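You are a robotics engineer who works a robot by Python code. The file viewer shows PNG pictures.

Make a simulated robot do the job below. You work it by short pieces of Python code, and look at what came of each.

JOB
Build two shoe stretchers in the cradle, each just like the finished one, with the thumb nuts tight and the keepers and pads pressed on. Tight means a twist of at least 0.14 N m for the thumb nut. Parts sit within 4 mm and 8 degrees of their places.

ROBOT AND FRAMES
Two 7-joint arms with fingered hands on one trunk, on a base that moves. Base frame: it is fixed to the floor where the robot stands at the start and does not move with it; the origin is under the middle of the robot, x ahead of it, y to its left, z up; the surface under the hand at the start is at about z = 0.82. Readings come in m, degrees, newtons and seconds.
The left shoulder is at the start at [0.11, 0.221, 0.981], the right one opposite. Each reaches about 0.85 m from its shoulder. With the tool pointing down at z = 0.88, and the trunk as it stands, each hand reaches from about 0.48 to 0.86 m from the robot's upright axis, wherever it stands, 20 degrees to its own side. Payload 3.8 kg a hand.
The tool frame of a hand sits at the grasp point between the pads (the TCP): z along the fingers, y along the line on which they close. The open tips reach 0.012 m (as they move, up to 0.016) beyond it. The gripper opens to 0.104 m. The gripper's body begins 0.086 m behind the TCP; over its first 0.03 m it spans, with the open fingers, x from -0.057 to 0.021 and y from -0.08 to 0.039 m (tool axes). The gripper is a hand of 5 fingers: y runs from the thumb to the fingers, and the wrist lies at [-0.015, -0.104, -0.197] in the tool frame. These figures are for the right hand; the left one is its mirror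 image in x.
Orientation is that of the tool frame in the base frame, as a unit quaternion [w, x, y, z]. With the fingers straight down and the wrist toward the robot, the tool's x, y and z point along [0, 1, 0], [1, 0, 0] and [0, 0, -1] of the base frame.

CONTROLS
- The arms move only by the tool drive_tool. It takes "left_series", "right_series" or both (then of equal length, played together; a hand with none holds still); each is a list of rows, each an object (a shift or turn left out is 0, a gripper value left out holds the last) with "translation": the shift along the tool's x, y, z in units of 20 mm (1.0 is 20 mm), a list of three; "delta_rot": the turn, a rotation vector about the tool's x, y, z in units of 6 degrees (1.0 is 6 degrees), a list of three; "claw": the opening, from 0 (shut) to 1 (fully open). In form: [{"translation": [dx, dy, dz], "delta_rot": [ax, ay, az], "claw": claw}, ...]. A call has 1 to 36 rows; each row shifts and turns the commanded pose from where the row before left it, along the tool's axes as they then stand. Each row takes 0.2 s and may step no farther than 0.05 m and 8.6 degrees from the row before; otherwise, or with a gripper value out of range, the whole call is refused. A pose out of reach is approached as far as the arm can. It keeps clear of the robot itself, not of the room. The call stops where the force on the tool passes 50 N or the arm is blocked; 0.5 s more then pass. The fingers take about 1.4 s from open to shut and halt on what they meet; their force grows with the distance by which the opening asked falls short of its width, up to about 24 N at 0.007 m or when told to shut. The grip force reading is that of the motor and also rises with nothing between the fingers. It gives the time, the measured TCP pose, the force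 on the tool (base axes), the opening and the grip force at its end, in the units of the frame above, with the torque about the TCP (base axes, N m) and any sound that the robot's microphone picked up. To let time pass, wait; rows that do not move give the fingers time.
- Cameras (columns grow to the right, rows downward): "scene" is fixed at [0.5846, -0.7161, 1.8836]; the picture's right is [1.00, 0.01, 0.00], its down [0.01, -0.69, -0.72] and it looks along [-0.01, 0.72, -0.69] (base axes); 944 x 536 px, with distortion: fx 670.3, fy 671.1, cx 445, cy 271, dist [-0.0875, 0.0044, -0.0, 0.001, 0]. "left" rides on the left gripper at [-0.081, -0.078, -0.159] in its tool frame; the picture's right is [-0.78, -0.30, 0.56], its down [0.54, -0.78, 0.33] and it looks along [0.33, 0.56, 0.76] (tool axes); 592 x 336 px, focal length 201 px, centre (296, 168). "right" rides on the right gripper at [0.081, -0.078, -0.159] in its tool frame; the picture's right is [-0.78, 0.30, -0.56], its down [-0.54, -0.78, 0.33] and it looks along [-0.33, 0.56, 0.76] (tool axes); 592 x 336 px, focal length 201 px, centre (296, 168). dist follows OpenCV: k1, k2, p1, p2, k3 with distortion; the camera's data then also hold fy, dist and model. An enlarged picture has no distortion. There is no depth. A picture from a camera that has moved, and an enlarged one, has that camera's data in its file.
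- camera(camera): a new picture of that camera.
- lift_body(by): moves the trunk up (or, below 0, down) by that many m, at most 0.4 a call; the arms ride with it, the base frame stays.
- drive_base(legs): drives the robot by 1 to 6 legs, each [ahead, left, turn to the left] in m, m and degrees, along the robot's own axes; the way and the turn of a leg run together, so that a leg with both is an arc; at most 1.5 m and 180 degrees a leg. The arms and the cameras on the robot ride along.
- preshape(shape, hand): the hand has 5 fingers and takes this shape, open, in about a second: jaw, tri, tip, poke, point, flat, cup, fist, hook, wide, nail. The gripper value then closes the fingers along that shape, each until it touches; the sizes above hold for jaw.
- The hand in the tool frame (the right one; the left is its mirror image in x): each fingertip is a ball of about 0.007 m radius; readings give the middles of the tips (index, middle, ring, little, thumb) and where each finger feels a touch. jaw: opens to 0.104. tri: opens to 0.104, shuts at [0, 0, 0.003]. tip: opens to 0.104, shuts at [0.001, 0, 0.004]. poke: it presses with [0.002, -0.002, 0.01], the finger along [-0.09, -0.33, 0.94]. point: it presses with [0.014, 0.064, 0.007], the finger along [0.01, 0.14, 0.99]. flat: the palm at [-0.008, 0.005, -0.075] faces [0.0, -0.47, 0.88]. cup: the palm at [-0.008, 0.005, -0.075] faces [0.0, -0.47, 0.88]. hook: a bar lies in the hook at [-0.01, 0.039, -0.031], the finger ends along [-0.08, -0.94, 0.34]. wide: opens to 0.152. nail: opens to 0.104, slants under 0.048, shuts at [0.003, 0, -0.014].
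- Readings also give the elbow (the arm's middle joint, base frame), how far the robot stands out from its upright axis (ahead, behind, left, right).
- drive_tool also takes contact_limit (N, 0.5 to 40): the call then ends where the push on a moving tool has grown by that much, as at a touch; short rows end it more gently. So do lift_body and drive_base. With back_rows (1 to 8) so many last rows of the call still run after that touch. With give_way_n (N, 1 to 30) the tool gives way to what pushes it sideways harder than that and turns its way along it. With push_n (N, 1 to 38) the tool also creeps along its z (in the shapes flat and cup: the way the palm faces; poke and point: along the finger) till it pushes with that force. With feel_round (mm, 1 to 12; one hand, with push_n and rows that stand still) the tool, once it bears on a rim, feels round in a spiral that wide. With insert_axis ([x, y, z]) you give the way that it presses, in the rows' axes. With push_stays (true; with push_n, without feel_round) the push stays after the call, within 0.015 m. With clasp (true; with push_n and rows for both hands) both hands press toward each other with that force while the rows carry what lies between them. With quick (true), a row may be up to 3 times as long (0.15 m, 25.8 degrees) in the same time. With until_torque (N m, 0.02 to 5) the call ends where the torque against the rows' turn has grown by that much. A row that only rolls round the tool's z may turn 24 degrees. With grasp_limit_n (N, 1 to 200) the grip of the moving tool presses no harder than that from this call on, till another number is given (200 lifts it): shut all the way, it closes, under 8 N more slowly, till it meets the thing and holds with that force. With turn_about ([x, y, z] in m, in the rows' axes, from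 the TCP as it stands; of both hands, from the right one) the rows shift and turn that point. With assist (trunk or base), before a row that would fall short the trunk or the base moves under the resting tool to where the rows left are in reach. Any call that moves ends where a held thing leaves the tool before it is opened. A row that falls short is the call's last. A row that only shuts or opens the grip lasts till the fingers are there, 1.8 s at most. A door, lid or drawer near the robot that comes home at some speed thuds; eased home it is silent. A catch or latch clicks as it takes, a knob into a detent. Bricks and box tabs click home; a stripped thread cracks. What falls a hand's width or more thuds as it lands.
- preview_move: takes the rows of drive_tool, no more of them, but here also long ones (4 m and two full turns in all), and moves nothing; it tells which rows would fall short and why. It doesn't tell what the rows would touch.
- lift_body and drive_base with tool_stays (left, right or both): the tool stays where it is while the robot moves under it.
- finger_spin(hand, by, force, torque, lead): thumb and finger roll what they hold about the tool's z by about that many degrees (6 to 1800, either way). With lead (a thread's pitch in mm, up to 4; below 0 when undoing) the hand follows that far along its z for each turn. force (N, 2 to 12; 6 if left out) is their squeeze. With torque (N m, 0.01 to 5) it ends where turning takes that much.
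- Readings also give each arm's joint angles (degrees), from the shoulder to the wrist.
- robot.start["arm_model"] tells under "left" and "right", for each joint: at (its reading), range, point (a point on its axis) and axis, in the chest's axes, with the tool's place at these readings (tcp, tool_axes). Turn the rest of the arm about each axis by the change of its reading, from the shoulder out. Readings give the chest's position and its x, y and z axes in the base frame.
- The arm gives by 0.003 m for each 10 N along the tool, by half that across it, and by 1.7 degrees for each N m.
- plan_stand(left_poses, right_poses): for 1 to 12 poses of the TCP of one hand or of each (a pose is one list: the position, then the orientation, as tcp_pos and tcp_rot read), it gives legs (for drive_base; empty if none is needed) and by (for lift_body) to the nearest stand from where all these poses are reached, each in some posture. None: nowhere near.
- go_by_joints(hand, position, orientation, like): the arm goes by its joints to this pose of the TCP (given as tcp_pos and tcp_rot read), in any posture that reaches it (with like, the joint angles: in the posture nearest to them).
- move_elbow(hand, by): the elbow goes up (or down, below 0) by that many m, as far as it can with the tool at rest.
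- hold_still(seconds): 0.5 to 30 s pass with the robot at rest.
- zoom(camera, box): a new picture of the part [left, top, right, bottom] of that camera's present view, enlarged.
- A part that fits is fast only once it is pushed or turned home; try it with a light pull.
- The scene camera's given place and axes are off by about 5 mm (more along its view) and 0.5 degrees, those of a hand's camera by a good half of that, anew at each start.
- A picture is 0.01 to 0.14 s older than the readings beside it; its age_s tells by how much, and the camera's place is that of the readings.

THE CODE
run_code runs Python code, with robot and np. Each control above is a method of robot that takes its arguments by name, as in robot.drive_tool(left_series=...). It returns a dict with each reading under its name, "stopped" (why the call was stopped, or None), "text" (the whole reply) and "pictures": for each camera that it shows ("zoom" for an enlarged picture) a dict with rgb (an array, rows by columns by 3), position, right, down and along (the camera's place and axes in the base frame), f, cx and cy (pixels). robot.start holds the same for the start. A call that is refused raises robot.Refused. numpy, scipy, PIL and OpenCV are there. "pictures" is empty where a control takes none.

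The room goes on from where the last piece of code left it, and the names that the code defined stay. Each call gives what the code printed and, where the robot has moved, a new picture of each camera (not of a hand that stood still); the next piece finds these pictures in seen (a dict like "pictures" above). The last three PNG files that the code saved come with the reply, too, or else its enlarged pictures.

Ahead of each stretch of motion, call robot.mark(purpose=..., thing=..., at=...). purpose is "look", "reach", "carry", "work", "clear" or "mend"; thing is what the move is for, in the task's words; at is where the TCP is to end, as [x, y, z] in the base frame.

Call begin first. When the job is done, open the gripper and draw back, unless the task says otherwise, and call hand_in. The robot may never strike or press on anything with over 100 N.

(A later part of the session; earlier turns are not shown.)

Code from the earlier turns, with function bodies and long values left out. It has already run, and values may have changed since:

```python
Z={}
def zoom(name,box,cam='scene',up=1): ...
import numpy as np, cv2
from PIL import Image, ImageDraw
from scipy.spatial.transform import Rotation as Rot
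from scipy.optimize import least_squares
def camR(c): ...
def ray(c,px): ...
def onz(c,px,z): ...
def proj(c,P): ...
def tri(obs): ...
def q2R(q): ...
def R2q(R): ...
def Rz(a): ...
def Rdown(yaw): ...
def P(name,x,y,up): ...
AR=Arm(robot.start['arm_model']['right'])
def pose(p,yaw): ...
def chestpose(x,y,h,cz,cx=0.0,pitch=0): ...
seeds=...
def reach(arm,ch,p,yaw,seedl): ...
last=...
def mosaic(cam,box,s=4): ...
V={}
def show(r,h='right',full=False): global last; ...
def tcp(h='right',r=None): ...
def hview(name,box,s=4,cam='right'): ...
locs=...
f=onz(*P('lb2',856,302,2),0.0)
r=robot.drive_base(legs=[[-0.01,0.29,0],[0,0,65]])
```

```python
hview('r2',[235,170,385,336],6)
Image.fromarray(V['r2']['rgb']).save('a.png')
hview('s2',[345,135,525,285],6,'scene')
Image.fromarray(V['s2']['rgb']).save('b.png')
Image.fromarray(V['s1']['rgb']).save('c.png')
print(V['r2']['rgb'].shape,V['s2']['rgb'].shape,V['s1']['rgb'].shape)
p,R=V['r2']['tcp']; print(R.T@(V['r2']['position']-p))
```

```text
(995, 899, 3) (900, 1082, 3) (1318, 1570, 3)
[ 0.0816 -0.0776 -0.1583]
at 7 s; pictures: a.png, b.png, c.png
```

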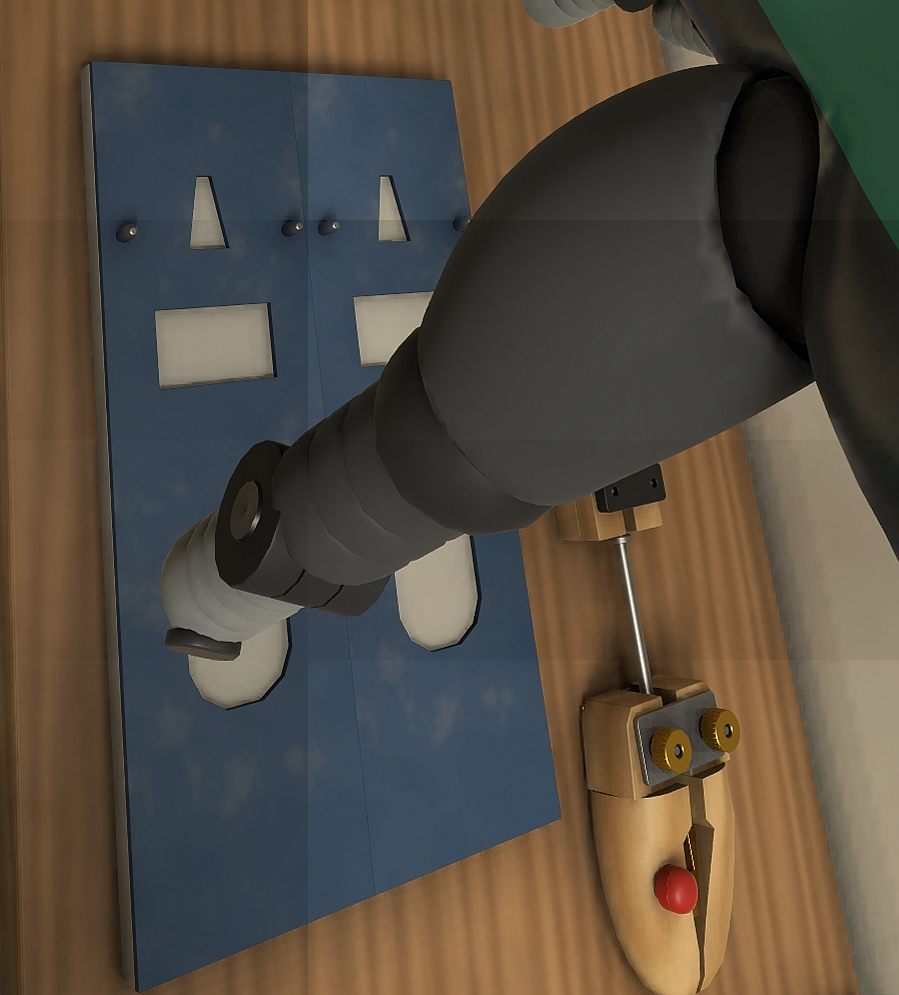

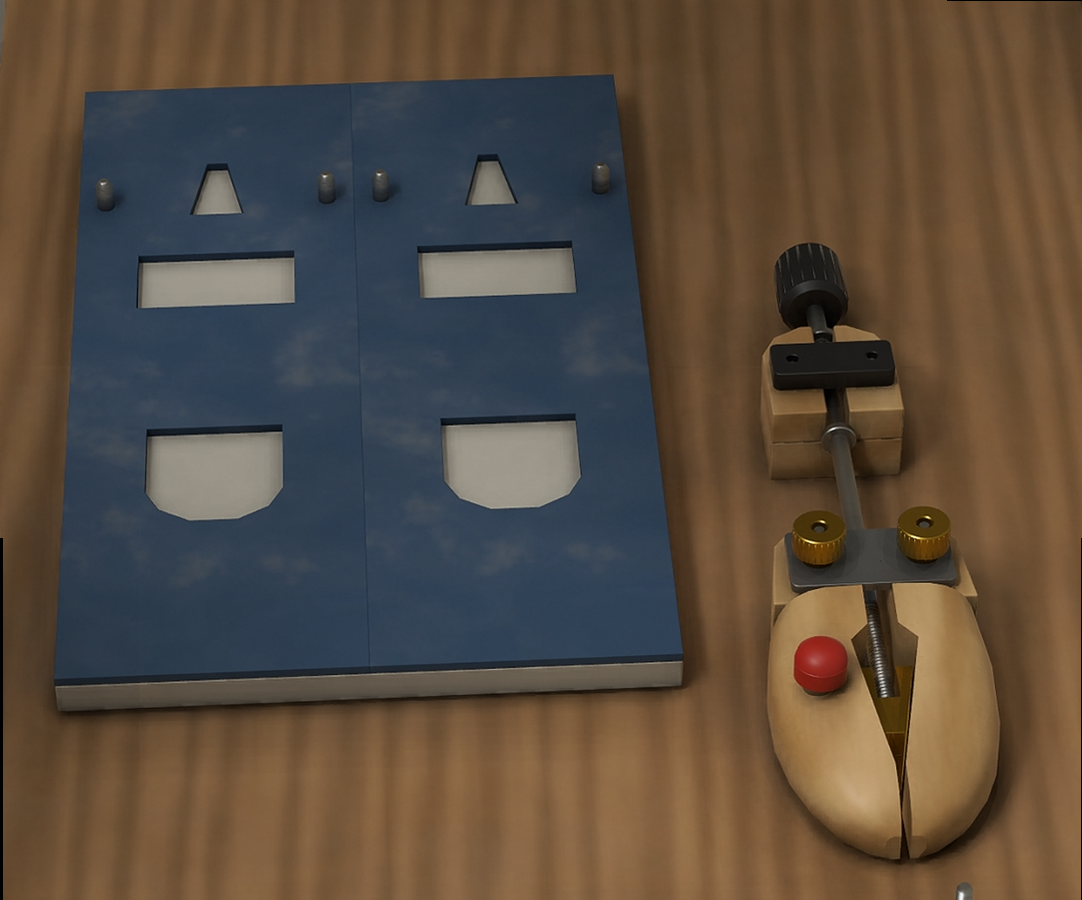

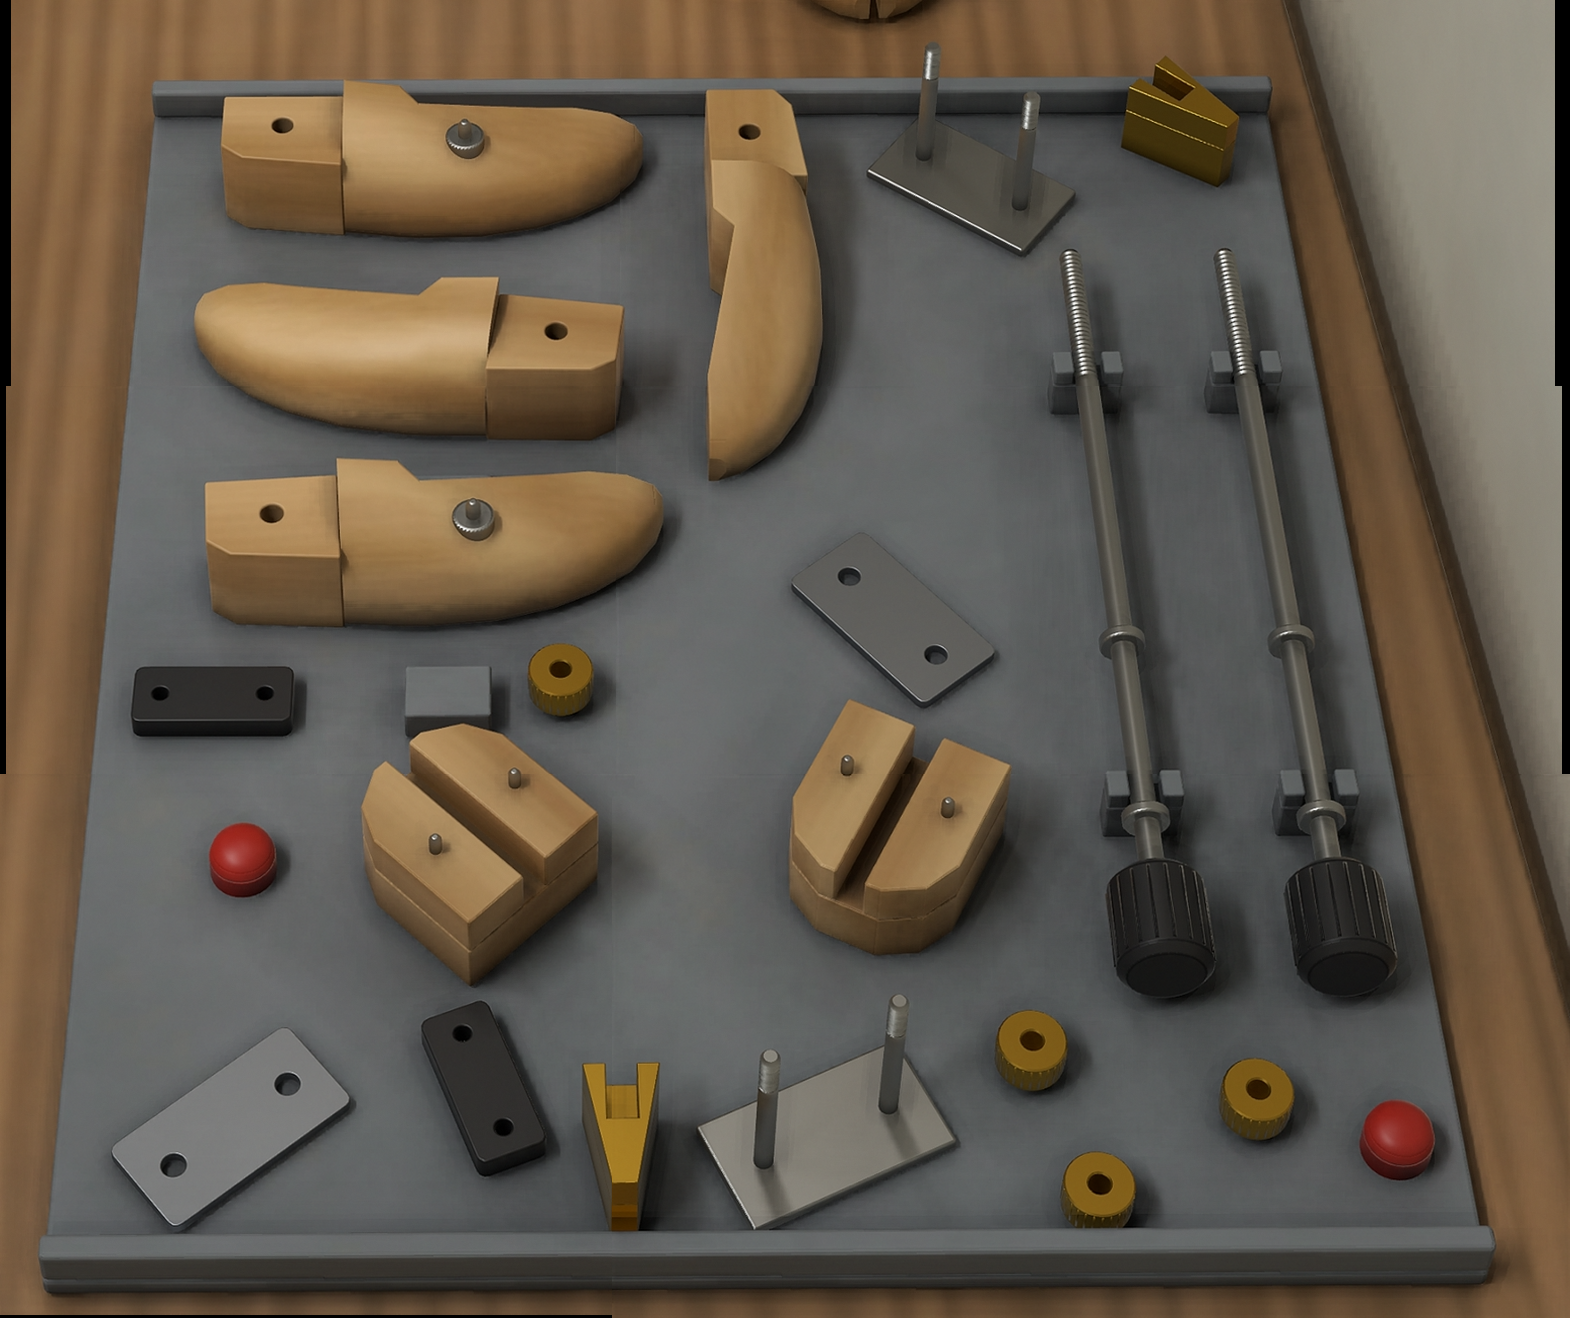

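```python
OBS={}
def add(v,**k):
    for n,p in k.items(): OBS.setdefault(n,{})[v]=np.array(p,float)
def blob(v,p,rad=9,dark=True):
    im=cv2.GaussianBlur(V[v]['rgb'].astype(np.float32).mean(2),(0,0),0.7); x,y=int(round(p[0])),int(round(p[1])); R=int(rad*1.7)
    w=im[y-R:y+R+1,x-R:x+R+1]; yy,xx=np.mgrid[-R:R+1,-R:R+1]; rr=np.hypot(xx,yy)
    bg=np.median(w[rr>R*0.85]); fg=np.percentile(w[rr<rad*0.8],20); m=((w<(bg*0.7+fg*0.3))&(rr<R)).astype(np.uint8)
    n,l=cv2.connectedComponents(m); k=np.bincount(l[(rr<rad*0.8)&(m>0)]).argmax()
    pts=np.argwhere(l==k)[:,::-1].astype(np.int32); hull=cv2.convexHull(pts); M=cv2.moments(hull)
    return np.array([M['m10']/M['m00']+x-R,M['m01']/M['m00']+y-R])
add('s1',hD=(282,125),hA=(749,131),hB=(555,330),hC=(271,513),s1a=(849,576),s1b=(935,654),s2a=(287,1083),s2b=(173,1165),k1a=(159,693),k1b=(264,692),k2a=(462,1033),k2b=(502,1127),n1=(560,668),n2=(1032,1040),n3=(1259,1089),n4=(1099,1183),p1W=(868,171),p1S=(1022,250),p1ta=(932,46),p1tb=(1031,96),p2W=(699,1127),p2S=(754,1226),p2ta=(770,1055),p2tb=(898,1001),Ari=(706,90),Dri=(224,97),Cri=(205,483),Bri=(624,306),h1pa=(514,771),h1pb=(435,837),h2pa=(847,758),h2pb=(947,800),ppD=(464,122),ppC=(473,503),h1ca=(597,814),h1cb=(469,921),h2ca=(851,700),h2cb=(1010,765))
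add('r1',hD=(344,798),hA=(659,528),hB=(763,738),hC=(803,983),s1a=(1010,702),s1b=(1081,698),s2a=(1158,1122),s2b=(1174,1198),k1a=(860,1105),k1b=(902,1039),k2a=(1180,1025),k2b=(1235,1028),n1=(1000,872),n2=(1304,792),n3=(1358,731),n4=(1370,809),p1W=(698,490),p1S=(834,475),p1ta=(708,395),p1tb=(801,388),p2ta=(1331,904),p2tb=(1329,838),p2W=(1266,942),p2S=(1319,944),fnW=(108,137),fnE=(198,90),crSE=(109,323),Ari=(590,522),Dri=(251,826),Cri=(742,1018),Bri=(771,691),h1pa=(1097,934),h1pb=(1116,994),h2pa=(1174,779),h2pb=(1218,754),ppD=(491,678),ppC=(893,862),h1ca=(1133,906),h1cb=(1163,1000),h2ca=(1128,759),h2cb=(1205,716))
add('r0',hD=(165,583),hA=(511,337),hB=(616,549),hC=(658,795),s1a=(854,536),s1b=(921,536),s2a=(1003,942),s2b=(1020,1017),k1a=(715,921),k1b=(756,856),k2a=(1021,848),k2b=(1073,852),n1=(849,694),n2=(1127,633),n3=(1171,581),n4=(1185,652),p1W=(551,315),p1S=(685,312),p1ta=(561,207),p1tb=(654,211),Ari=(440,327),Dri=(57,606),Cri=(596,826),Bri=(624,503),h1pa=(946,755),h1pb=(965,814),h2pa=(1013,611),h2pb=(1053,589),ppD=(331,468),ppC=(747,676),h1ca=(979,730),h1cb=(1009,819),h2ca=(967,591),h2cb=(1039,555))
add('l0',hD=(567,377),hA=(455,236),hB=(620,191),hC=(857,170),s1a=(648,87),s1b=(667,42),k1a=(1008,166),k1b=(950,143),n1=(810,74),crSW=(418,677),crNW=(34,915))
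add('r2',crNW=(91,61),crNE=(450,80),crSW=(137,990),crSE=(561,819),r1NW=(155,310),r1NE=(270,302),r1SE=(275,376),r1SW=(160,388),w1NW=(196,176),w1NE=(211,176),w1SE=(229,247),w1SW=(190,248),r2NW=(353,297),r2SW=(361,366),w2NW=(380,176),w2NE=(392,176),w2SE=(411,240),w2SW=(378,241),fnW=(678,750),fnE=(728,731),fkW=(614,490),fkE=(646,481))
add('s2',crNW=(85,92),crNE=(613,74),crSW=(55,680),crSE=(682,655),r1NW=(136,256),r1NE=(294,250),r1SE=(295,302),r1SW=(136,308),w1NW=(207,164),w1NE=(227,163),w1SE=(243,213),w1SW=(191,214),r2NW=(417,246),r2SW=(420,298),w2NW=(477,154),w2NE=(498,154),w2SE=(518,203),w2SW=(465,205),fnW=(819,526),fnE=(924,522),fkW=(792,357),fkE=(872,355))
for n in['hA','hB','hC','hD','s1a','s1b','s2a','s2b','n1','n2','n3','n4']:
    for v in OBS[n]:
        rad=dict(s1=11,r1=7,r0=7,l0=6)[v]*(1.7 if n=='hD' and v[0]=='r' else 1.25 if n[0]=='h' else 0.8 if n[0]=='n' and v!='s1' else 1)
        b=blob(v,OBS[n][v],rad)
        if np.linalg.norm(b-OBS[n][v])<2: OBS[n][v]=b
        else: print('skip',n,v,b)
GROUPS=[['hA','hB','hC','hD','Ari','Bri','Cri','Dri'],['s1a','s1b','s2a','s2b'],['k1a','k1b','k2a','k2b'],['n1','n2','n3','n4'],['p1W','p1S','p2W','p2S'],['p1ta','p1tb','p2ta','p2tb'],['h1pa','h1pb','h2pa','h2pb'],['ppC','ppD'],['h1ca','h1cb','h2ca','h2cb'],['fnW','fnE'],['fkW','fkE'],[n for n in OBS if n[:2] in('cr','r1','r2','w1','w2')]]
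def nomR(right,down,along): return camR(dict(right=right,down=down,along=along))
MN={'right':(np.array([0.081,-0.078,-0.159]),Rot.from_rotvec([-38.6,38.54,143.6],degrees=True).as_matrix()),'left':(np.array([-0.081,-0.078,-0.159]),Rot.from_rotvec([-38.6,-38.54,-143.6],degrees=True).as_matrix())}
def rv(v): return cv2.Rodrigues(np.array(v,float))[0]
def tcp_est(c):
    # mean of the TCP reading and the TCP implied by the camera's stated place
    t,M=MN[c['cam']]; p,R=c['tcp']; Rc=camR(c)@M.T; Rm=R@rv(0.5*cv2.Rodrigues(R.T@Rc)[0].ravel())
    return 0.5*(p+np.array(c['position'])-Rm@t),Rm
CAL={'scene':np.zeros(6),'right':np.zeros(6),'left':np.zeros(6)}; DV={}
def cal(c,CALx=None,dv=None):
    d=(CALx or CAL)[c['cam']]; o=dict(c)
    if c['cam']=='scene': pos=np.array(c['position'])+camR(c)@d[:3]; R=camR(c)@rv(d[3:])
    else:
        p,Rt=c['est'] if 'est' in c else c.setdefault('est',tcp_est(c)); t,M=MN[c['cam']]
        if dv is not None: p=p+dv[:3]; Rt=rv(dv[3:])@Rt
        pos=p+Rt@(t+d[:3]); R=Rt@M@rv(d[3:]); o['T']=(p,Rt)
    o.update(position=pos,right=R[:,0],down=R[:,1],along=R[:,2]); return o
def C(v): return cal(V[v],None,DV.get(v))
PT={}
def bundle(verbose=True):
    names=[n for n in OBS if len(OBS[n])>1]; hv=sorted({v for n in names for v in OBS[n] if V[v]['cam']!='scene'}); views=sorted({v for n in names for v in OBS[n]})
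    P0=np.array([PT[n] if n in PT else tri([(C(v),p) for v,p in OBS[n].items()])[0] for n in names])
    x0=np.r_[CAL['scene'],CAL['right'],CAL['left'],np.concatenate([DV.get(v,np.zeros(6)) for v in hv]),P0.ravel()]
    idx={v:[i for i,n in enumerate(names) if v in OBS[n]] for v in views}; px={v:np.array([OBS[names[i]][v] for i in idx[v]]) for v in views}
    G=[[names.index(n) for n in g if n in names] for g in GROUPS]; G=[g for g in G if len(g)>1]
    def un(x): return {'scene':x[:6],'right':x[6:12],'left':x[12:18]},{v:x[18+6*i:24+6*i] for i,v in enumerate(hv)},x[18+6*len(hv):].reshape(-1,3)
    def res(x,det=False):
        ca,dv,Pn=un(x); r=[];D={}
        for v in views:
            e=proj(cal(V[v],ca,dv.get(v)),Pn[idx[v]])-px[v]; D[v]=e; r.append(e.ravel()/0.9)
        if det: return D
        r+=[ca['scene']/np.r_[0.004,0.004,0.008,[np.radians(0.5)]*3]]+[ca[k]/np.r_[[0.0025]*3,[np.radians(0.3)]*3] for k in('right','left')]
        r+=[dv[v]/np.r_[[0.0007]*3,[np.radians(0.08)]*3] for v in hv]
        r+=[(Pn[g,2]-Pn[g,2].mean())/0.0002 for g in G]
        return np.concatenate(r)
    s=least_squares(res,x0,x_scale=1e-3,loss='soft_l1',f_scale=2.5,max_nfev=40)
    ca,dv,Pn=un(s.x); CAL.update(ca); DV.update(dv); PT.update(dict(zip(names,Pn)))
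    sd=np.sqrt(np.diag(np.linalg.inv(s.jac.T@s.jac)))
    if verbose:
        for i,k in enumerate(('scene','right','left')): print(k,(ca[k][:3]*1000).round(1),np.degrees(ca[k][3:]).round(2),'sd',(sd[6*i:6*i+3]*1000).round(1),np.degrees(sd[6*i+3:6*i+6]).round(2))
        for v,e in res(s.x,True).items():
            n=np.linalg.norm(e,axis=1); print(v,'rms %.2f'%np.sqrt((n**2).mean()),[(names[idx[v][i]],round(n[i],1)) for i in np.where(n>2.5)[0]],(dv[v][:3]*1000).round(1) if v in dv else '')
bundle()
for n,p in PT.items(): print(n,p,end='; ')
```

```text
scene [ 0.8 -0.4 -8.3] [ 0.42  0.18 -0.11] sd [2.7 2.1 4.1] [0.05 0.1  0.11]
right [ 1.1 -1.3  1.2] [-0.12 -0.01  0.12] sd [1.5 1.7 1.8] [0.11 0.1  0.11]
left [-0.6 -0.5 -0.6] [-0.33 -0.    0.11] sd [1.6 1.6 1.8] [0.16 0.15 0.13]
l0 rms 1.70 [('k1a', np.float64(3.1)), ('crSW', np.float64(3.5))] [-0. -0.  0.]
r0 rms 0.99 [('h2ca', np.float64(4.8))] [-0.4  0.2 -0.2]
r1 rms 0.75 [('h2ca', np.float64(2.9))] [ 0.4 -0.1 -0.2]
r2 rms 1.32 [('fkE', np.float64(5.3))] [ 0.1 -0.1  0.3]
s1 rms 0.99 [('h2ca', np.float64(5.4))] 
s2 rms 0.70 [] 
hD [0.4703 0.2824 0.8647]; hA [0.6396 0.2821 0.8647]; hB [0.5712 0.1849 0.8647]; hC [0.4788 0.1034 0.8647]; s1a [0.6709 0.107  0.8308]; s1b [0.6982 0.075  0.8308]; s2a [ 0.4949 -0.0871  0.8309]; s2b [ 0.4631 -0.1145  0.8309]; k1a [0.4446 0.0516 0.8363]; k1b [0.4786 0.0525 0.8362]; k2a [ 0.547  -0.0723  0.8362]; k2b [ 0.56   -0.1037  0.8362]; n1 [0.5748 0.0585 0.8427]; n2 [ 0.7182 -0.0761  0.8427]; n3 [ 0.7842 -0.0915  0.8427]; n4 [ 0.7345 -0.1232  0.8427]; p1W [0.685  0.2963 0.8304]; p1S [0.7391 0.257  0.8304]; p1ta [0.7053 0.3036 0.888 ]; p1tb [0.7394 0.279  0.8879]; p2W [ 0.6185 -0.0995  0.8304]; p2S [ 0.6343 -0.1316  0.8305]; p2ta [ 0.6373 -0.1101  0.888 ]; p2tb [ 0.6748 -0.0918  0.888 ]; Ari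 [0.6241 0.3026 0.8647]; Dri [0.4484 0.2962 0.8648]; Cri [0.456  0.1157 0.8648]; Bri [0.5945 0.1966 0.8647]; h1pa [ 0.5613 -0.0007  0.8695]; h1pb [ 0.5376 -0.0252  0.8695]; h2pa [0.6644 0.0058 0.8695]; h2pb [ 0.6946 -0.0094  0.8696]; ppD [0.5367 0.2782 0.8715]; ppC [0.5453 0.1034 0.8714]; h1ca [ 0.5871 -0.0113  0.8624]; h1cb [ 0.5488 -0.0504  0.8625]; h2ca [0.6655 0.0335 0.8621]; h2cb [0.7158 0.0086 0.8625]; fnW [0.6596 0.5144 0.8811]; fnE [0.7013 0.5177 0.8812]; crSE [0.6058 0.485  0.8378]; crSW [0.3563 0.4666 0.8376]; crNW [0.3243 0.8852 0.8377]; crNE [0.5735 0.9053 0.8377]; r1NW [0.3617 0.7535 0.8378]; r1NE [0.4317 0.7591 0.8377]; r1SE [0.4345 0.7199 0.8377]; r1SW [0.3652 0.7146 0.8377]; w1NW [0.3868 0.8265 0.8377]; w1NE [0.396  0.8273 0.8377]; w1SE [0.4066 0.788  0.8377]; w1SW [0.3829 0.7866 0.8377]; r2NW [0.487  0.763  0.8378]; r2SW [0.4901 0.7243 0.8377]; w2NW [0.5114 0.8363 0.8378]; w2NE [0.521  0.8369 0.8377]; w2SE [0.5315 0.7979 0.8378]; w2SW [0.5073 0.7961 0.8377]; fkW [0.6524 0.6494 0.8628]; fkE [0.6859 0.6523 0.8626];
at 7 s; pictures: none, as the robot has not moved
```

```python
def height(c,xy,px):
    o,d=ray(c,px); t=((np.array(xy[:2])-o[:2])@d[:2])/(d[:2]@d[:2]); return o[2]+t*d[2]
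def calz(name,cam='scene'):
    c=dict(Z[name]); c['cam']=cam; return cal(c)
def PZ(name,x,y,up=1.5): return calz(name),((x+0.5)/up-0.5,(y+0.5)/up-0.5)
s1=C('s1'); s2=C('s2')
TH=4.4; U=Rz(TH)[:,0]; Vv=Rz(TH)[:,1]
O1=np.mean([PT[k] for k in('r1NW','r1NE','r1SE','r1SW')],0); print('O1',O1)
def uv(p,O=None): 
    d=np.array(p)-(O1 if O is None else O); return np.array([d@U,d@Vv,p[2]*1.0-0.82])*1000
zc=0.8377
for k,px in dict(r2NW=(417,246),r2NE=(572,240),r2SE=(577,292),r2SW=(420,298),w1NW=(207,164),w1NE=(227,163),w1SE=(243,213),w1SW=(191,214),h1NW=(146,429),h1NE=(283,425),h1E=(283,488),h1SE=(272,506),h1S2=(240,518),h1S1=(190,520),h1SW=(158,510),h1W=(145,492),h2NW=(440,419),h2NE=(576,414),h2S1=(490,509),h2S2=(539,507),pin1=(106,205),pin2=(327,198),pin3=(381,196),pin4=(601,189)).items(): print(k,uv(onz(s2,px,zc)).round(1),end='; ')
print()
print('pocket floor',height(s2,PT['r1NE'],(294,258)),'table',height(s2,PT['crSE'],(681,685)),height(s2,PT['crSW'],(58,711)),'pin top',height(s2,onz(s2,(327,198),zc),(326,174)))
print('tray z',height(s1,PT['h1cb'],(471,983)),height(s1,PT['p1S'],(1022,256)),height(s1,onz(s1,(340,556),0.8647),(343,627)))
# finished one
zt=0.82
FO=(PT['fnW']+PT['fnE'])/2; print('FO',FO,np.degrees(np.arctan2(*(PT['fnE']-PT['fnW'])[1::-1])),'keeper',uv((PT['fkW']+PT['fkE'])/2,FO))
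r2=C('r2'); r1=C('r1'); r0=C('r0'); l0=C('l0')
def T(n,*o): 
    p,e=tri(list(o)); print(n,uv(p,FO).round(1),e); return p
T('strap SW',PZ('fin_toe',514,241),(r1,(153,205)),(r2,(648,786)))
T('strap SE',PZ('fin_toe',806,229),(r1,(281,134)))
T('block SW',PZ('fin_toe',479,274),(r1,(163,233)),(r2,(634,799)))
T('block SE',PZ('fin_toe',845,258),(r1,(312,141)))
T('dome in W',PZ('fin_toe',638,240),(r1,(218,178)),(r2,(688,778)))
T('dome in E',PZ('fin_toe',692,236),(r1,(243,161)),(r2,(702,774)))
T('notch E0',PZ('fin_toe',702,305),(r1,(296,199)),(r2,(705,816)))
T('notch E1',PZ('fin_toe',739,331),(r1,(333,205)),(r2,(714,829)))
T('wedge rear E',PZ('fin_toe',728,384),(r1,(342,233)))
T('wedge tipW',PZ('fin_toe',682,503),(r1,(424,302)))
T('pad',PZ('fin_toe',565,375),(r1,(301,266)),(r2,(682,889)))
T('heel SW',PZ('fin_heel',556,452),(r2,(599,541)))
T('heel SE',PZ('fin_heel',847,440),(r2,(662,524)))
T('collar',PZ('fin_heel',702,507),(r2,(622,539)))
```

```text
O1 [0.3983 0.7368 0.8377]
r2NW [90.4 19.8 17.7]; r2NE [160.3  20.3  17.7]; r2SE [160.2 -19.4  17.7]; r2SW [ 90.5 -19.8  17.7]; w1NW [-4.5 90.4 17.7]; w1NE [ 4.8 90.7 17.7]; w1SE [12.2 50.2 17.7]; w1SW [-11.4  50.8  17.7]; h1NW [ -28.8 -107.    17.7]; h1NE [  29.4 -107.7   17.7]; h1E [  29.1 -150.5   17.7]; h1SE [  24.5 -162.2   17.7]; h1S2 [  11.2 -169.4   17.7]; h1S1 [  -9.5 -169.4   17.7]; h1SW [ -22.8 -162.1   17.7]; h1W [ -28.5 -149.8   17.7]; h2NW [  96.3 -107.5   17.7]; h2NE [ 154.5 -107.4   17.7]; h2S1 [ 115.  -169.6   17.7]; h2S2 [ 135.4 -169.5   17.7]; pin1 [-50.1  60.2  17.7]; pin2 [50.5 59.8 17.7]; pin3 [75.1 60.  17.7]; pin4 [175.9  59.6  17.7]; 
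pocket floor 0.8335245337179891 table 0.8220777810638331 0.8206901668818207 pin top 0.8507982663936142
tray z 0.8290027504250126 0.8272457955686296 0.8270234999988222
FO [0.6805 0.5161 0.8811] 4.503491018466698 keeper [ -0.9624 135.2285  42.702 ]
strap SW [-32.1 -16.7  44.9] [0.6, 1.1, 0.6]
strap SE [ 32.5 -16.7  45. ] [0.1, 0.1]
block SW [-39.6 -22.3  39.8] [1.3, 1.7, 0.6]
block SE [ 40.9 -21.1  39.8] [0.0, 0.0]
dome in W [ -4.7 -20.   46.9] [0.9, 0.5, 1.3]
dome in E [  7.3 -20.5  47.9] [1.1, 0.8, 0.4]
notch E0 [  6.2 -40.9  45.2] [0.4, 0.5, 0.4]
notch E1 [ 13.4 -49.3  44. ] [0.2, 0.2, 0.2]
wedge rear E [ 11.7 -49.6  28.6] [0.5, 0.5]
wedge tipW [ -3.7 -94.   34.6] [0.1, 0.1]
pad [-26.1 -66.2  49.5] [1.2, 0.7, 0.6]
heel SW [-28.2 107.9  34.1] [0.1, 0.1]
heel SE [ 27.2 108.8  33.9] [0.1, 0.1]
collar [  0.1 104.   23.5] [0.8, 0.8]
at 7 s; pictures: none, as the robot has not moved
```

```python
from scipy.spatial.transform import Slerp
CMD={'p':None,'R':None,'claw':1.0}
def readpose(r=None): return tcp('right',r)
def sync(r=None):
    CMD['p'],CMD['R']=readpose(r)
def yawof(R): return float(np.degrees(np.arctan2(R[1,1],R[0,1])))
def torows(poses,claws=None,p=None,R=None):
    p=CMD['p'] if p is None else p; R=CMD['R'] if R is None else R; rows=[]
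    for i,(pn,Rn) in enumerate(poses):
        row={'translation':[round(float(v),4) for v in R.T@(pn-p)/0.02],'delta_rot':[round(float(v),4) for v in Rot.from_matrix(R.T@Rn).as_rotvec(degrees=True)/6]}
        if claws is not None and claws[i] is not None: row['claw']=float(claws[i])
        rows.append(row); p,R=pn,Rn
    return rows
def plan(wps,vmax=0.045,wmax=8.0,rad=0.04,v0=0.008,v1=0.006,acc=0.012,start=None):
    # wps: (position, yaw in degrees (unwrapped from the present yaw) [, tilt rotvec in world, degrees]); corners are rounded
    p0,R0_=start or (CMD['p'],CMD['R']); y0=yawof(R0_)
    y0+=360*round((CMD.get('yaw',y0)-y0)/360) if start is None else 0
    t0=Rot.from_matrix(R0_@Rdown(y0).T).as_rotvec(degrees=True)
    X=[np.r_[p0,y0,t0]]+[np.r_[w[0],w[1],(w[2] if len(w)>2 else np.zeros(3))] for w in wps]; X=np.array(X,float)
    k=vmax/wmax
    def dist(a,b): return max(np.linalg.norm((a-b)[...,:3]),k*np.linalg.norm((a-b)[3:]))
    D=[X[0]]
    for i in range(1,len(X)-1):
        la,lb=dist(X[i-1],X[i]),dist(X[i],X[i+1]); ra=min(rad,la*(0.9 if i==1 else 0.48)); rb=min(rad,lb*(0.9 if i==len(X)-2 else 0.48))
        a=X[i]+(X[i-1]-X[i])*ra/max(la,1e-9); b=X[i]+(X[i+1]-X[i])*rb/max(lb,1e-9)
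        for t in np.linspace(0,1,9): D.append((1-t)**2*a+2*t*(1-t)*X[i]+t*t*b)
    D.append(X[-1]); D=np.array(D); s=np.r_[0,np.cumsum([dist(a,b) for a,b in zip(D[:-1],D[1:])])]; L=s[-1]
    n=1
    while True:
        i=np.arange(n); v=np.minimum(vmax,np.minimum(v0+acc*i,v1+acc*(n-1-i)))
        if v.sum()>=L: break
        n+=1
    ss=np.cumsum(v)*L/v.sum(); out=[]
    for a in ss:
        x=np.array([np.interp(a,s,D[:,j]) for j in range(7)]); out.append((x[:3],Rot.from_rotvec(x[4:],degrees=True).as_matrix()@Rdown(x[3])))
    plan.yaw=X[-1][3]
    return out
def prev(wps,**k):
    ps=plan(wps,**k)
    while len(ps)>36: ps=ps[1::2] if len(ps)%2==0 else ps[::2]
    r=robot.preview_move(right_series=torows(ps)); print(len(ps),'rows:',r['text']); return r
def run(poses,claws=None,quiet=False,**kw):
    for i in range(0,len(poses),36):
        ps=poses[i:i+36]; rows=torows(ps,None if claws is None else claws[i:i+36])
        r=robot.drive_tool(right_series=rows,**kw); show(r)
        if claws is not None:
            c=[x for x in claws[i:i+36] if x is not None]
            if c: CMD['claw']=c[-1]
        if r['stopped'] or 'push_n' in kw: sync(r)
        else:
            CMD['p'],CMD['R']=ps[-1]; p,R=readpose(r)
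            e=p-CMD['p']; er=Rot.from_matrix(R@CMD['R'].T).as_rotvec(degrees=True); print('    read-cmd mm',(e*1000).round(1),'deg',er.round(2))
            if np.linalg.norm(e)>0.006 or np.linalg.norm(er)>2.5: print('    FELL SHORT'); sync(r); return r
        if r['stopped']: return r
    return r
def go(wps,claw=None,cspan=(0.0,0.7),kw={},**k):
    ps=plan(wps,**k); cl=None
    if claw is not None:
        n=len(ps); t=np.clip(((np.arange(n)+1)/n-cspan[0])/(cspan[1]-cspan[0]),0,1); cl=[round(float(CMD['claw']+(claw-CMD['claw'])*x),3) for x in t]
    y=plan.yaw; r=run(ps,cl,**kw); CMD['yaw']=y if not r['stopped'] else yawof(CMD['R']); return r
CMD['p'],CMD['R']=C('r2')['T']; CMD['R']=Rdown(65.2); CMD['yaw']=65.2
P1=(PT['p1ta']+PT['p1tb'])/2; y1=np.degrees(np.arctan2(*(PT['p1tb']-PT['p1ta'])[1::-1])); print(P1,y1)
r=prev([([0.55,0.45,1.06],10),([P1[0],P1[1],0.98],y1),([P1[0],P1[1],0.87],y1)])
print({k:v for k,v in r.items() if k not in('text','pictures')})
```

```text
[0.7224 0.2913 0.8879] -35.73348343154303
23 rows: every row is in reach
right fingertips at the last pose, as now bent (base frame): [[0.776, 0.265, 0.868], [0.767, 0.251, 0.867], [0.757, 0.237, 0.871], [0.747, 0.226, 0.889], [0.677, 0.328, 0.869]]
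{'stopped': None, 'every row is in reach': '', 'right fingertips at the last pose, as now bent (base frame)': [[0.776, 0.265, 0.868], [0.767, 0.251, 0.867], [0.757, 0.237, 0.871], [0.747, 0.226, 0.889], [0.677, 0.328, 0.869]]}
at 7 s; pictures: scene
```

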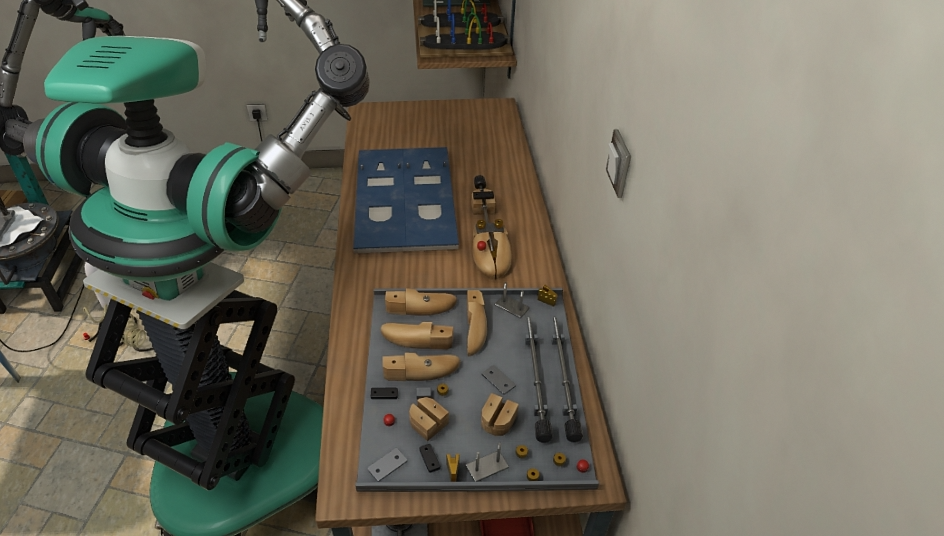

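```python
robot.mark(purpose='reach',thing='stud plate',at=[0.722,0.291,0.872])
r=robot.preshape(shape='tip',hand='right'); show(r); print(r['right_fingertips'])
r=go([([0.55,0.45,1.06],10),([P1[0],P1[1],0.98],y1),([P1[0],P1[1],0.91],y1)],claw=0.66)
print(r['right_fingertips'],r['chest position'])
hview('a1',[225,130,375,260],4); Image.fromarray(V['a1']['rgb']).save('a.png')
zoom('b',[430,215,570,330],up=1)
```

```text
t 8.3 stop None | p [0.1987, 0.7122, 1.2765] yaw 65.2 tilt 0.2 F [-0.7, -0.2, 0.1] M [0.02, -0.04, 0.01] w 0.103 g 0.0 q [128.9, 20.7, -70.5, 86.8, -97.2, 106.8, -116.0] elb [0.3818, 0.4285, 1.3033]
[[0.0006, 0.0577, 0.0024], [-0.0096, -0.0033, -0.0426], [-0.0246, -0.0081, -0.0499], [-0.0363, -0.0091, -0.0546], [0.0005, -0.0586, 0.0023]]
t 13.7 stop None | p [0.7248, 0.2941, 0.9107] yaw -35.5 tilt 0.1 F [-0.7, -0.5, -0.1] M [0.04, 0.0, -0.02] w 0.0669 g 0.1 q [116.3, 108.9, -108.3, 103.6, -132.6, 93.7, -84.9] elb [0.4462, 0.0691, 1.1105]
    right joints allow a turn about the tool's z of: [130.0, -70.0]
    read-cmd mm [2.4 2.8 0.7] deg [0.1  0.05 0.25]
[[-0.0005, 0.0414, 0.004], [-0.0094, -0.0041, -0.0465], [-0.0235, -0.0072, -0.0546], [-0.0364, -0.0083, -0.0616], [-0.001, -0.0425, 0.0027]] [-0.0039, 0.303, 1.147]
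b 4.65 times; it has an f, cx and cy of its own 3114.4 215.4 260.9 (536, 944, 3)
at 14 s; pictures: scene, right, a.png, b.png
```

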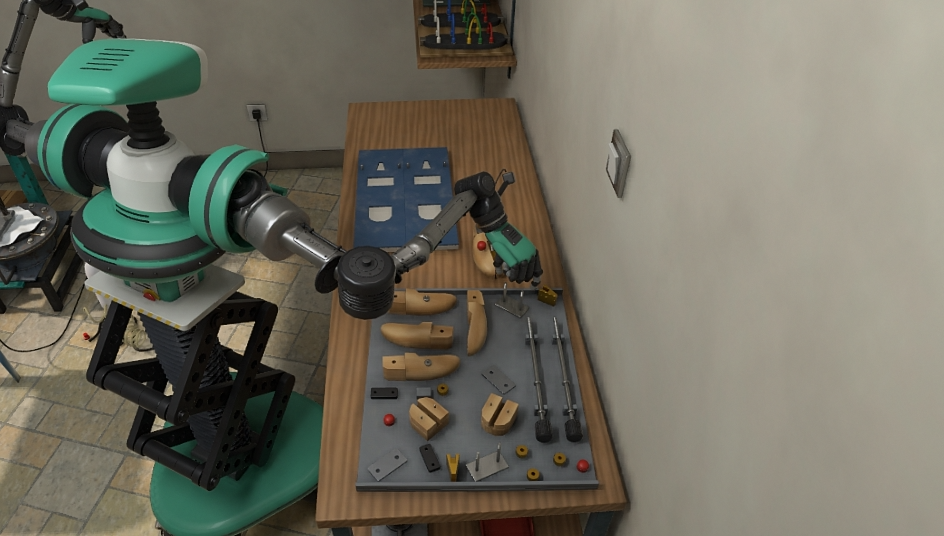

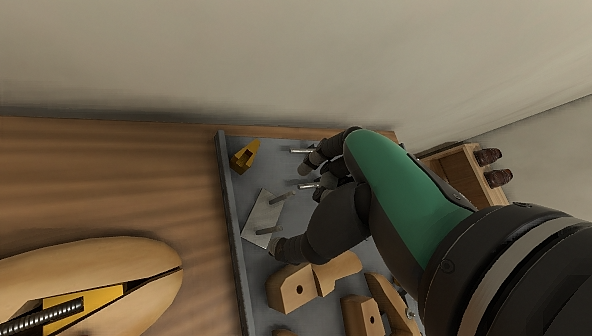

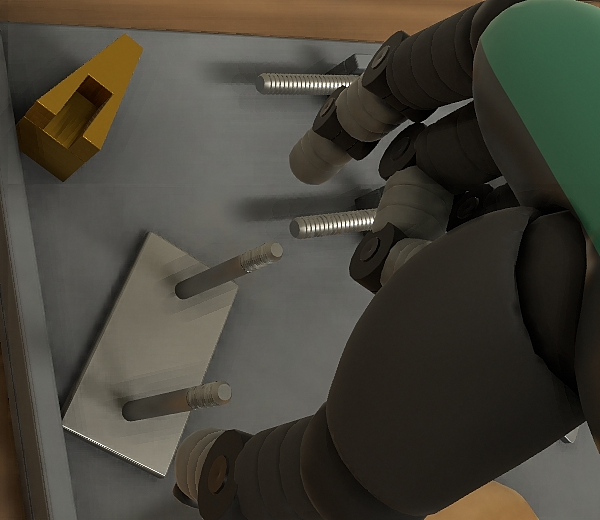

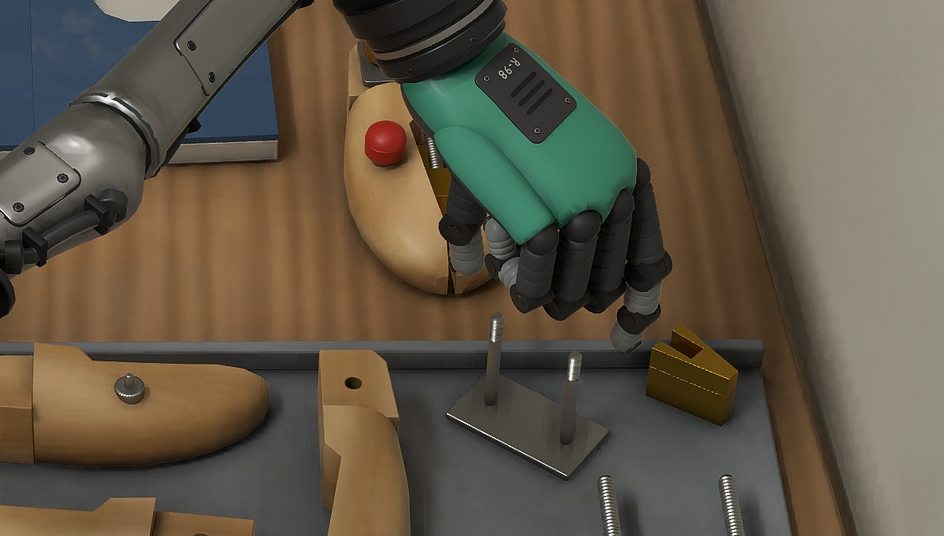

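```python
def crop(v,box,up=2,marks=(),name='a.png',c=None):
    im=Image.fromarray((V[v] if isinstance(v,str) else v)['rgb']).crop(box); im=im.resize((int(im.width*up),int(im.height*up)),Image.LANCZOS); d=ImageDraw.Draw(im)
    for m in marks:
        x,y=(m[0]-box[0]+0.5)*up,(m[1]-box[1]+0.5)*up; d.line([x-5,y,x+5,y],fill=(255,0,255)); d.line([x,y-5,x,y+5],fill=(255,0,255))
    if name: im.save(name)
    return im
add('a1',p1ta=(224,391),p1tb=(276,249),p1W=(165,475),p1S=(239,283),p1N=(62,427),p1E=(149,232),W1a=(17,126),W1b=(67,153),W1t1=(126,34),W1t2=(142,45))
add('s1',p1E=(1075,192),W1a=(1164,56),W1b=(1130,87),W1t1=(1239,116),W1t2=(1230,127))
add('r1',p1N=(671,431),W1a=(778,306),W1b=(779,337),W1t1=(857,320),W1t2=(858,329))
add('r0',p1N=(526,257),W1a=(629,144),W1b=(635,176),W1t1=(708,163),W1t2=(709,173))
GROUPS[4]+=['p1N','p1E']
print(proj(C('a1'),[PT[k] for k in('p1ta','p1tb','p1W','p1S')]))
for k in('W1a','W1b','W1t1','W1t2'): print(k,*tri([(C(v),p) for v,p in OBS[k].items()]))
hview('a1w',[215,125,275,185],6); Image.fromarray(V['a1w']['rgb']).resize((V['a1w']['rgb'].shape[1]*2,V['a1w']['rgb'].shape[0]*2),Image.LANCZOS).save('a.png')
hview('a1f',[0,225,200,336],5); Image.fromarray(V['a1f']['rgb']).save('b.png')
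print(C('a1')['T'][0],CMD['p'],readpose()[0])
```

```text
[[218.0379 396.5579]
 [270.4126 252.6399]
 [157.2691 479.7302]
 [232.4692 286.7141]]
W1a [0.7943 0.3305 0.857 ] [5.7, 0.9, 2.9, 2.2]
W1b [0.7819 0.3181 0.8535] [0.7, 0.3, 0.8, 1.3]
W1t1 [0.8184 0.297  0.8612] [0.6, 0.7, 0.6, 0.8]
W1t2 [0.8143 0.2928 0.8603] [1.1, 1.3, 1.3, 0.6]
[0.7248 0.2942 0.9103] [0.7224 0.2913 0.91  ] [0.7248 0.2941 0.9107]
at 14 s; pictures: a.png, b.png
```

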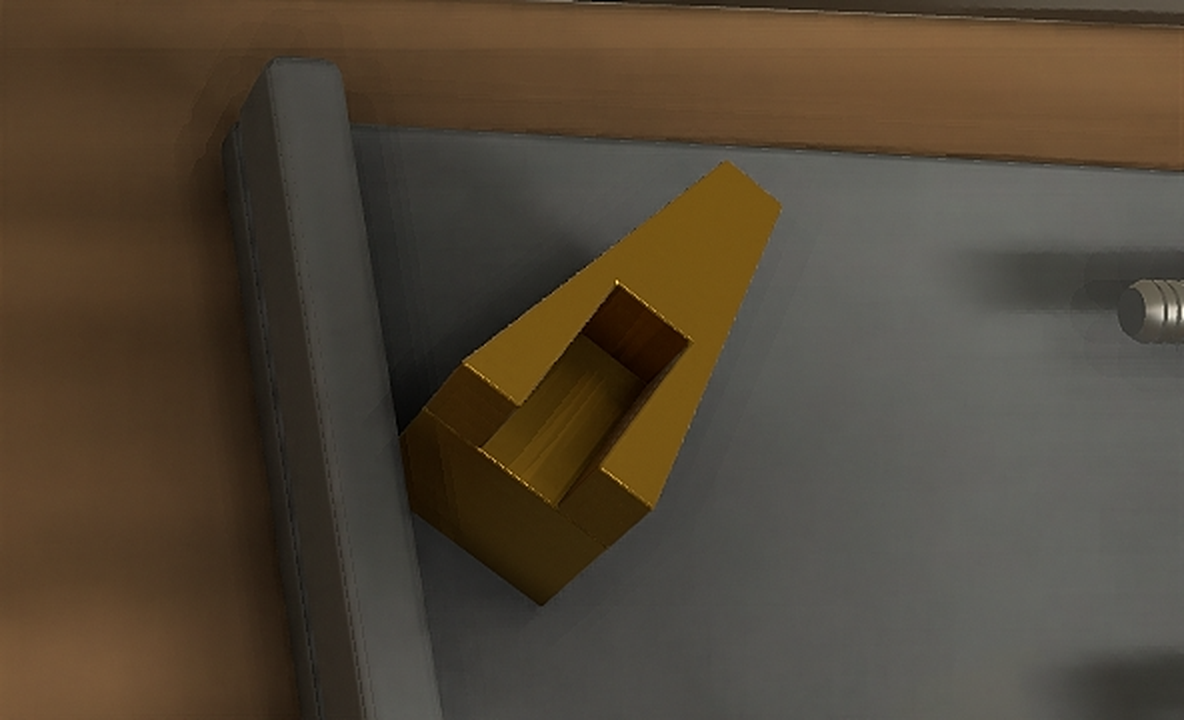

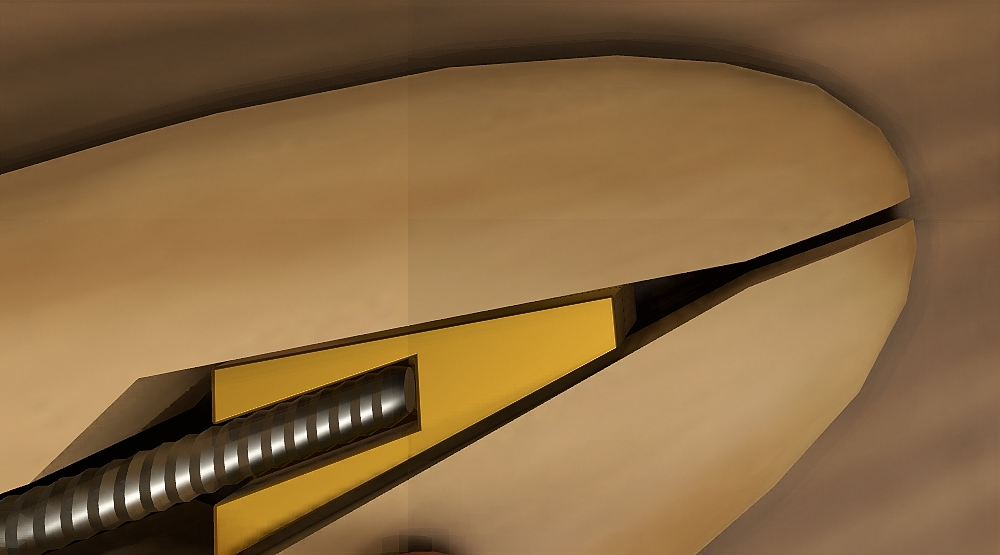

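```python
def conv(vfrom,vto,px,up=1):
    a,b=V[vfrom],V[vto]; x=(px[0]+0.5)/up-0.5; y=(px[1]+0.5)/up-0.5
    return ((x-a['cx'])/a['f']*b['f']+b['cx'],(y-a['cy'])/a['f']*b['f']+b['cy'])
add('a1',W1a=conv('a1w','a1',(466,361),2),W1b=conv('a1w','a1',(652,509),2),W1t1=conv('a1w','a1',(727,160),2),W1t2=conv('a1w','a1',(782,206),2))
del OBS['W1b']['r1'],OBS['W1b']['r0']
GROUPS.append(['W1a','W1b','W1t1','W1t2']); del OBS['h2ca']
bundle()
for k in('W1a','W1b','W1t1','W1t2','p1ta','p1tb','p1N','p1E','p1S','p1W'): print(k,PT[k])
print(C('a1')['T'][0])
hview('a1s',[470,285,570,345],6,'scene')
c=C('a1s'); p,R=C('a1')['T']; tips=np.array(last['right_fingertips'])@R.T+p
def circles(v,Ps,rad=0.007,box=None,up=1,name='a.png',col=(255,0,255)):
    c=C(v); im=Image.fromarray(V[v]['rgb']); box=box or (0,0,im.width,im.height); im=im.crop(box); im=im.resize((int(im.width*up),int(im.height*up)),Image.LANCZOS); d=ImageDraw.Draw(im)
    for Pp in Ps:
        x,y=(proj(c,Pp)[0]-box[:2]+0.5)*up; rr=rad*c['f']/((Pp-c['position'])@c['along'])*up; d.ellipse([x-rr,y-rr,x+rr,y+rr],outline=col)
    if name: im.save(name)
    return im
hview('a1s',[480,250,560,310],6,'scene')
circles('a1s',tips[[0,4]],up=2,name='b.png'); circles('a1',tips[[0,4]],up=1.7,name='a.png')
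```

```text
scene [-1.5  0.6 -8.8] [ 0.41  0.24 -0.01] sd [2.  1.9 2.2] [0.05 0.07 0.08]
right [ 0.3 -2.   1. ] [-0.26  0.01  0.2 ] sd [1.  1.1 1.8] [0.1  0.08 0.08]
left [-1.7 -1.  -0.6] [-0.27  0.06  0.21] sd [1.4 1.4 1.8] [0.14 0.15 0.12]
a1 rms 1.10 [] [-0.1  0.4  0.5]
l0 rms 1.70 [('k1a', np.float64(3.1)), ('crSW', np.float64(3.5)), ('crNW', np.float64(2.5))] [-0.1 -0.1  0. ]
r0 rms 0.77 [] [-0.4 -0.  -0.3]
r1 rms 0.78 [] [ 0.6 -0.2 -0.4]
r2 rms 1.33 [('fkE', np.float64(5.3))] [ 0.1 -0.   0.2]
s1 rms 0.65 [] 
s2 rms 0.71 [] 
W1a [0.7942 0.3267 0.859 ]
W1b [0.7793 0.3105 0.859 ]
W1t1 [0.8181 0.2957 0.8592]
W1t2 [0.8133 0.2907 0.8591]
p1ta [0.7046 0.3014 0.8879]
p1tb [0.7385 0.2767 0.8879]
p1N [0.7049 0.323  0.8308]
p1E [0.7596 0.2845 0.8305]
p1S [0.738  0.2544 0.8307]
p1W [0.6839 0.2938 0.8307]
[0.7247 0.2947 0.9107]
at 14 s; pictures: b.png, a.png
```

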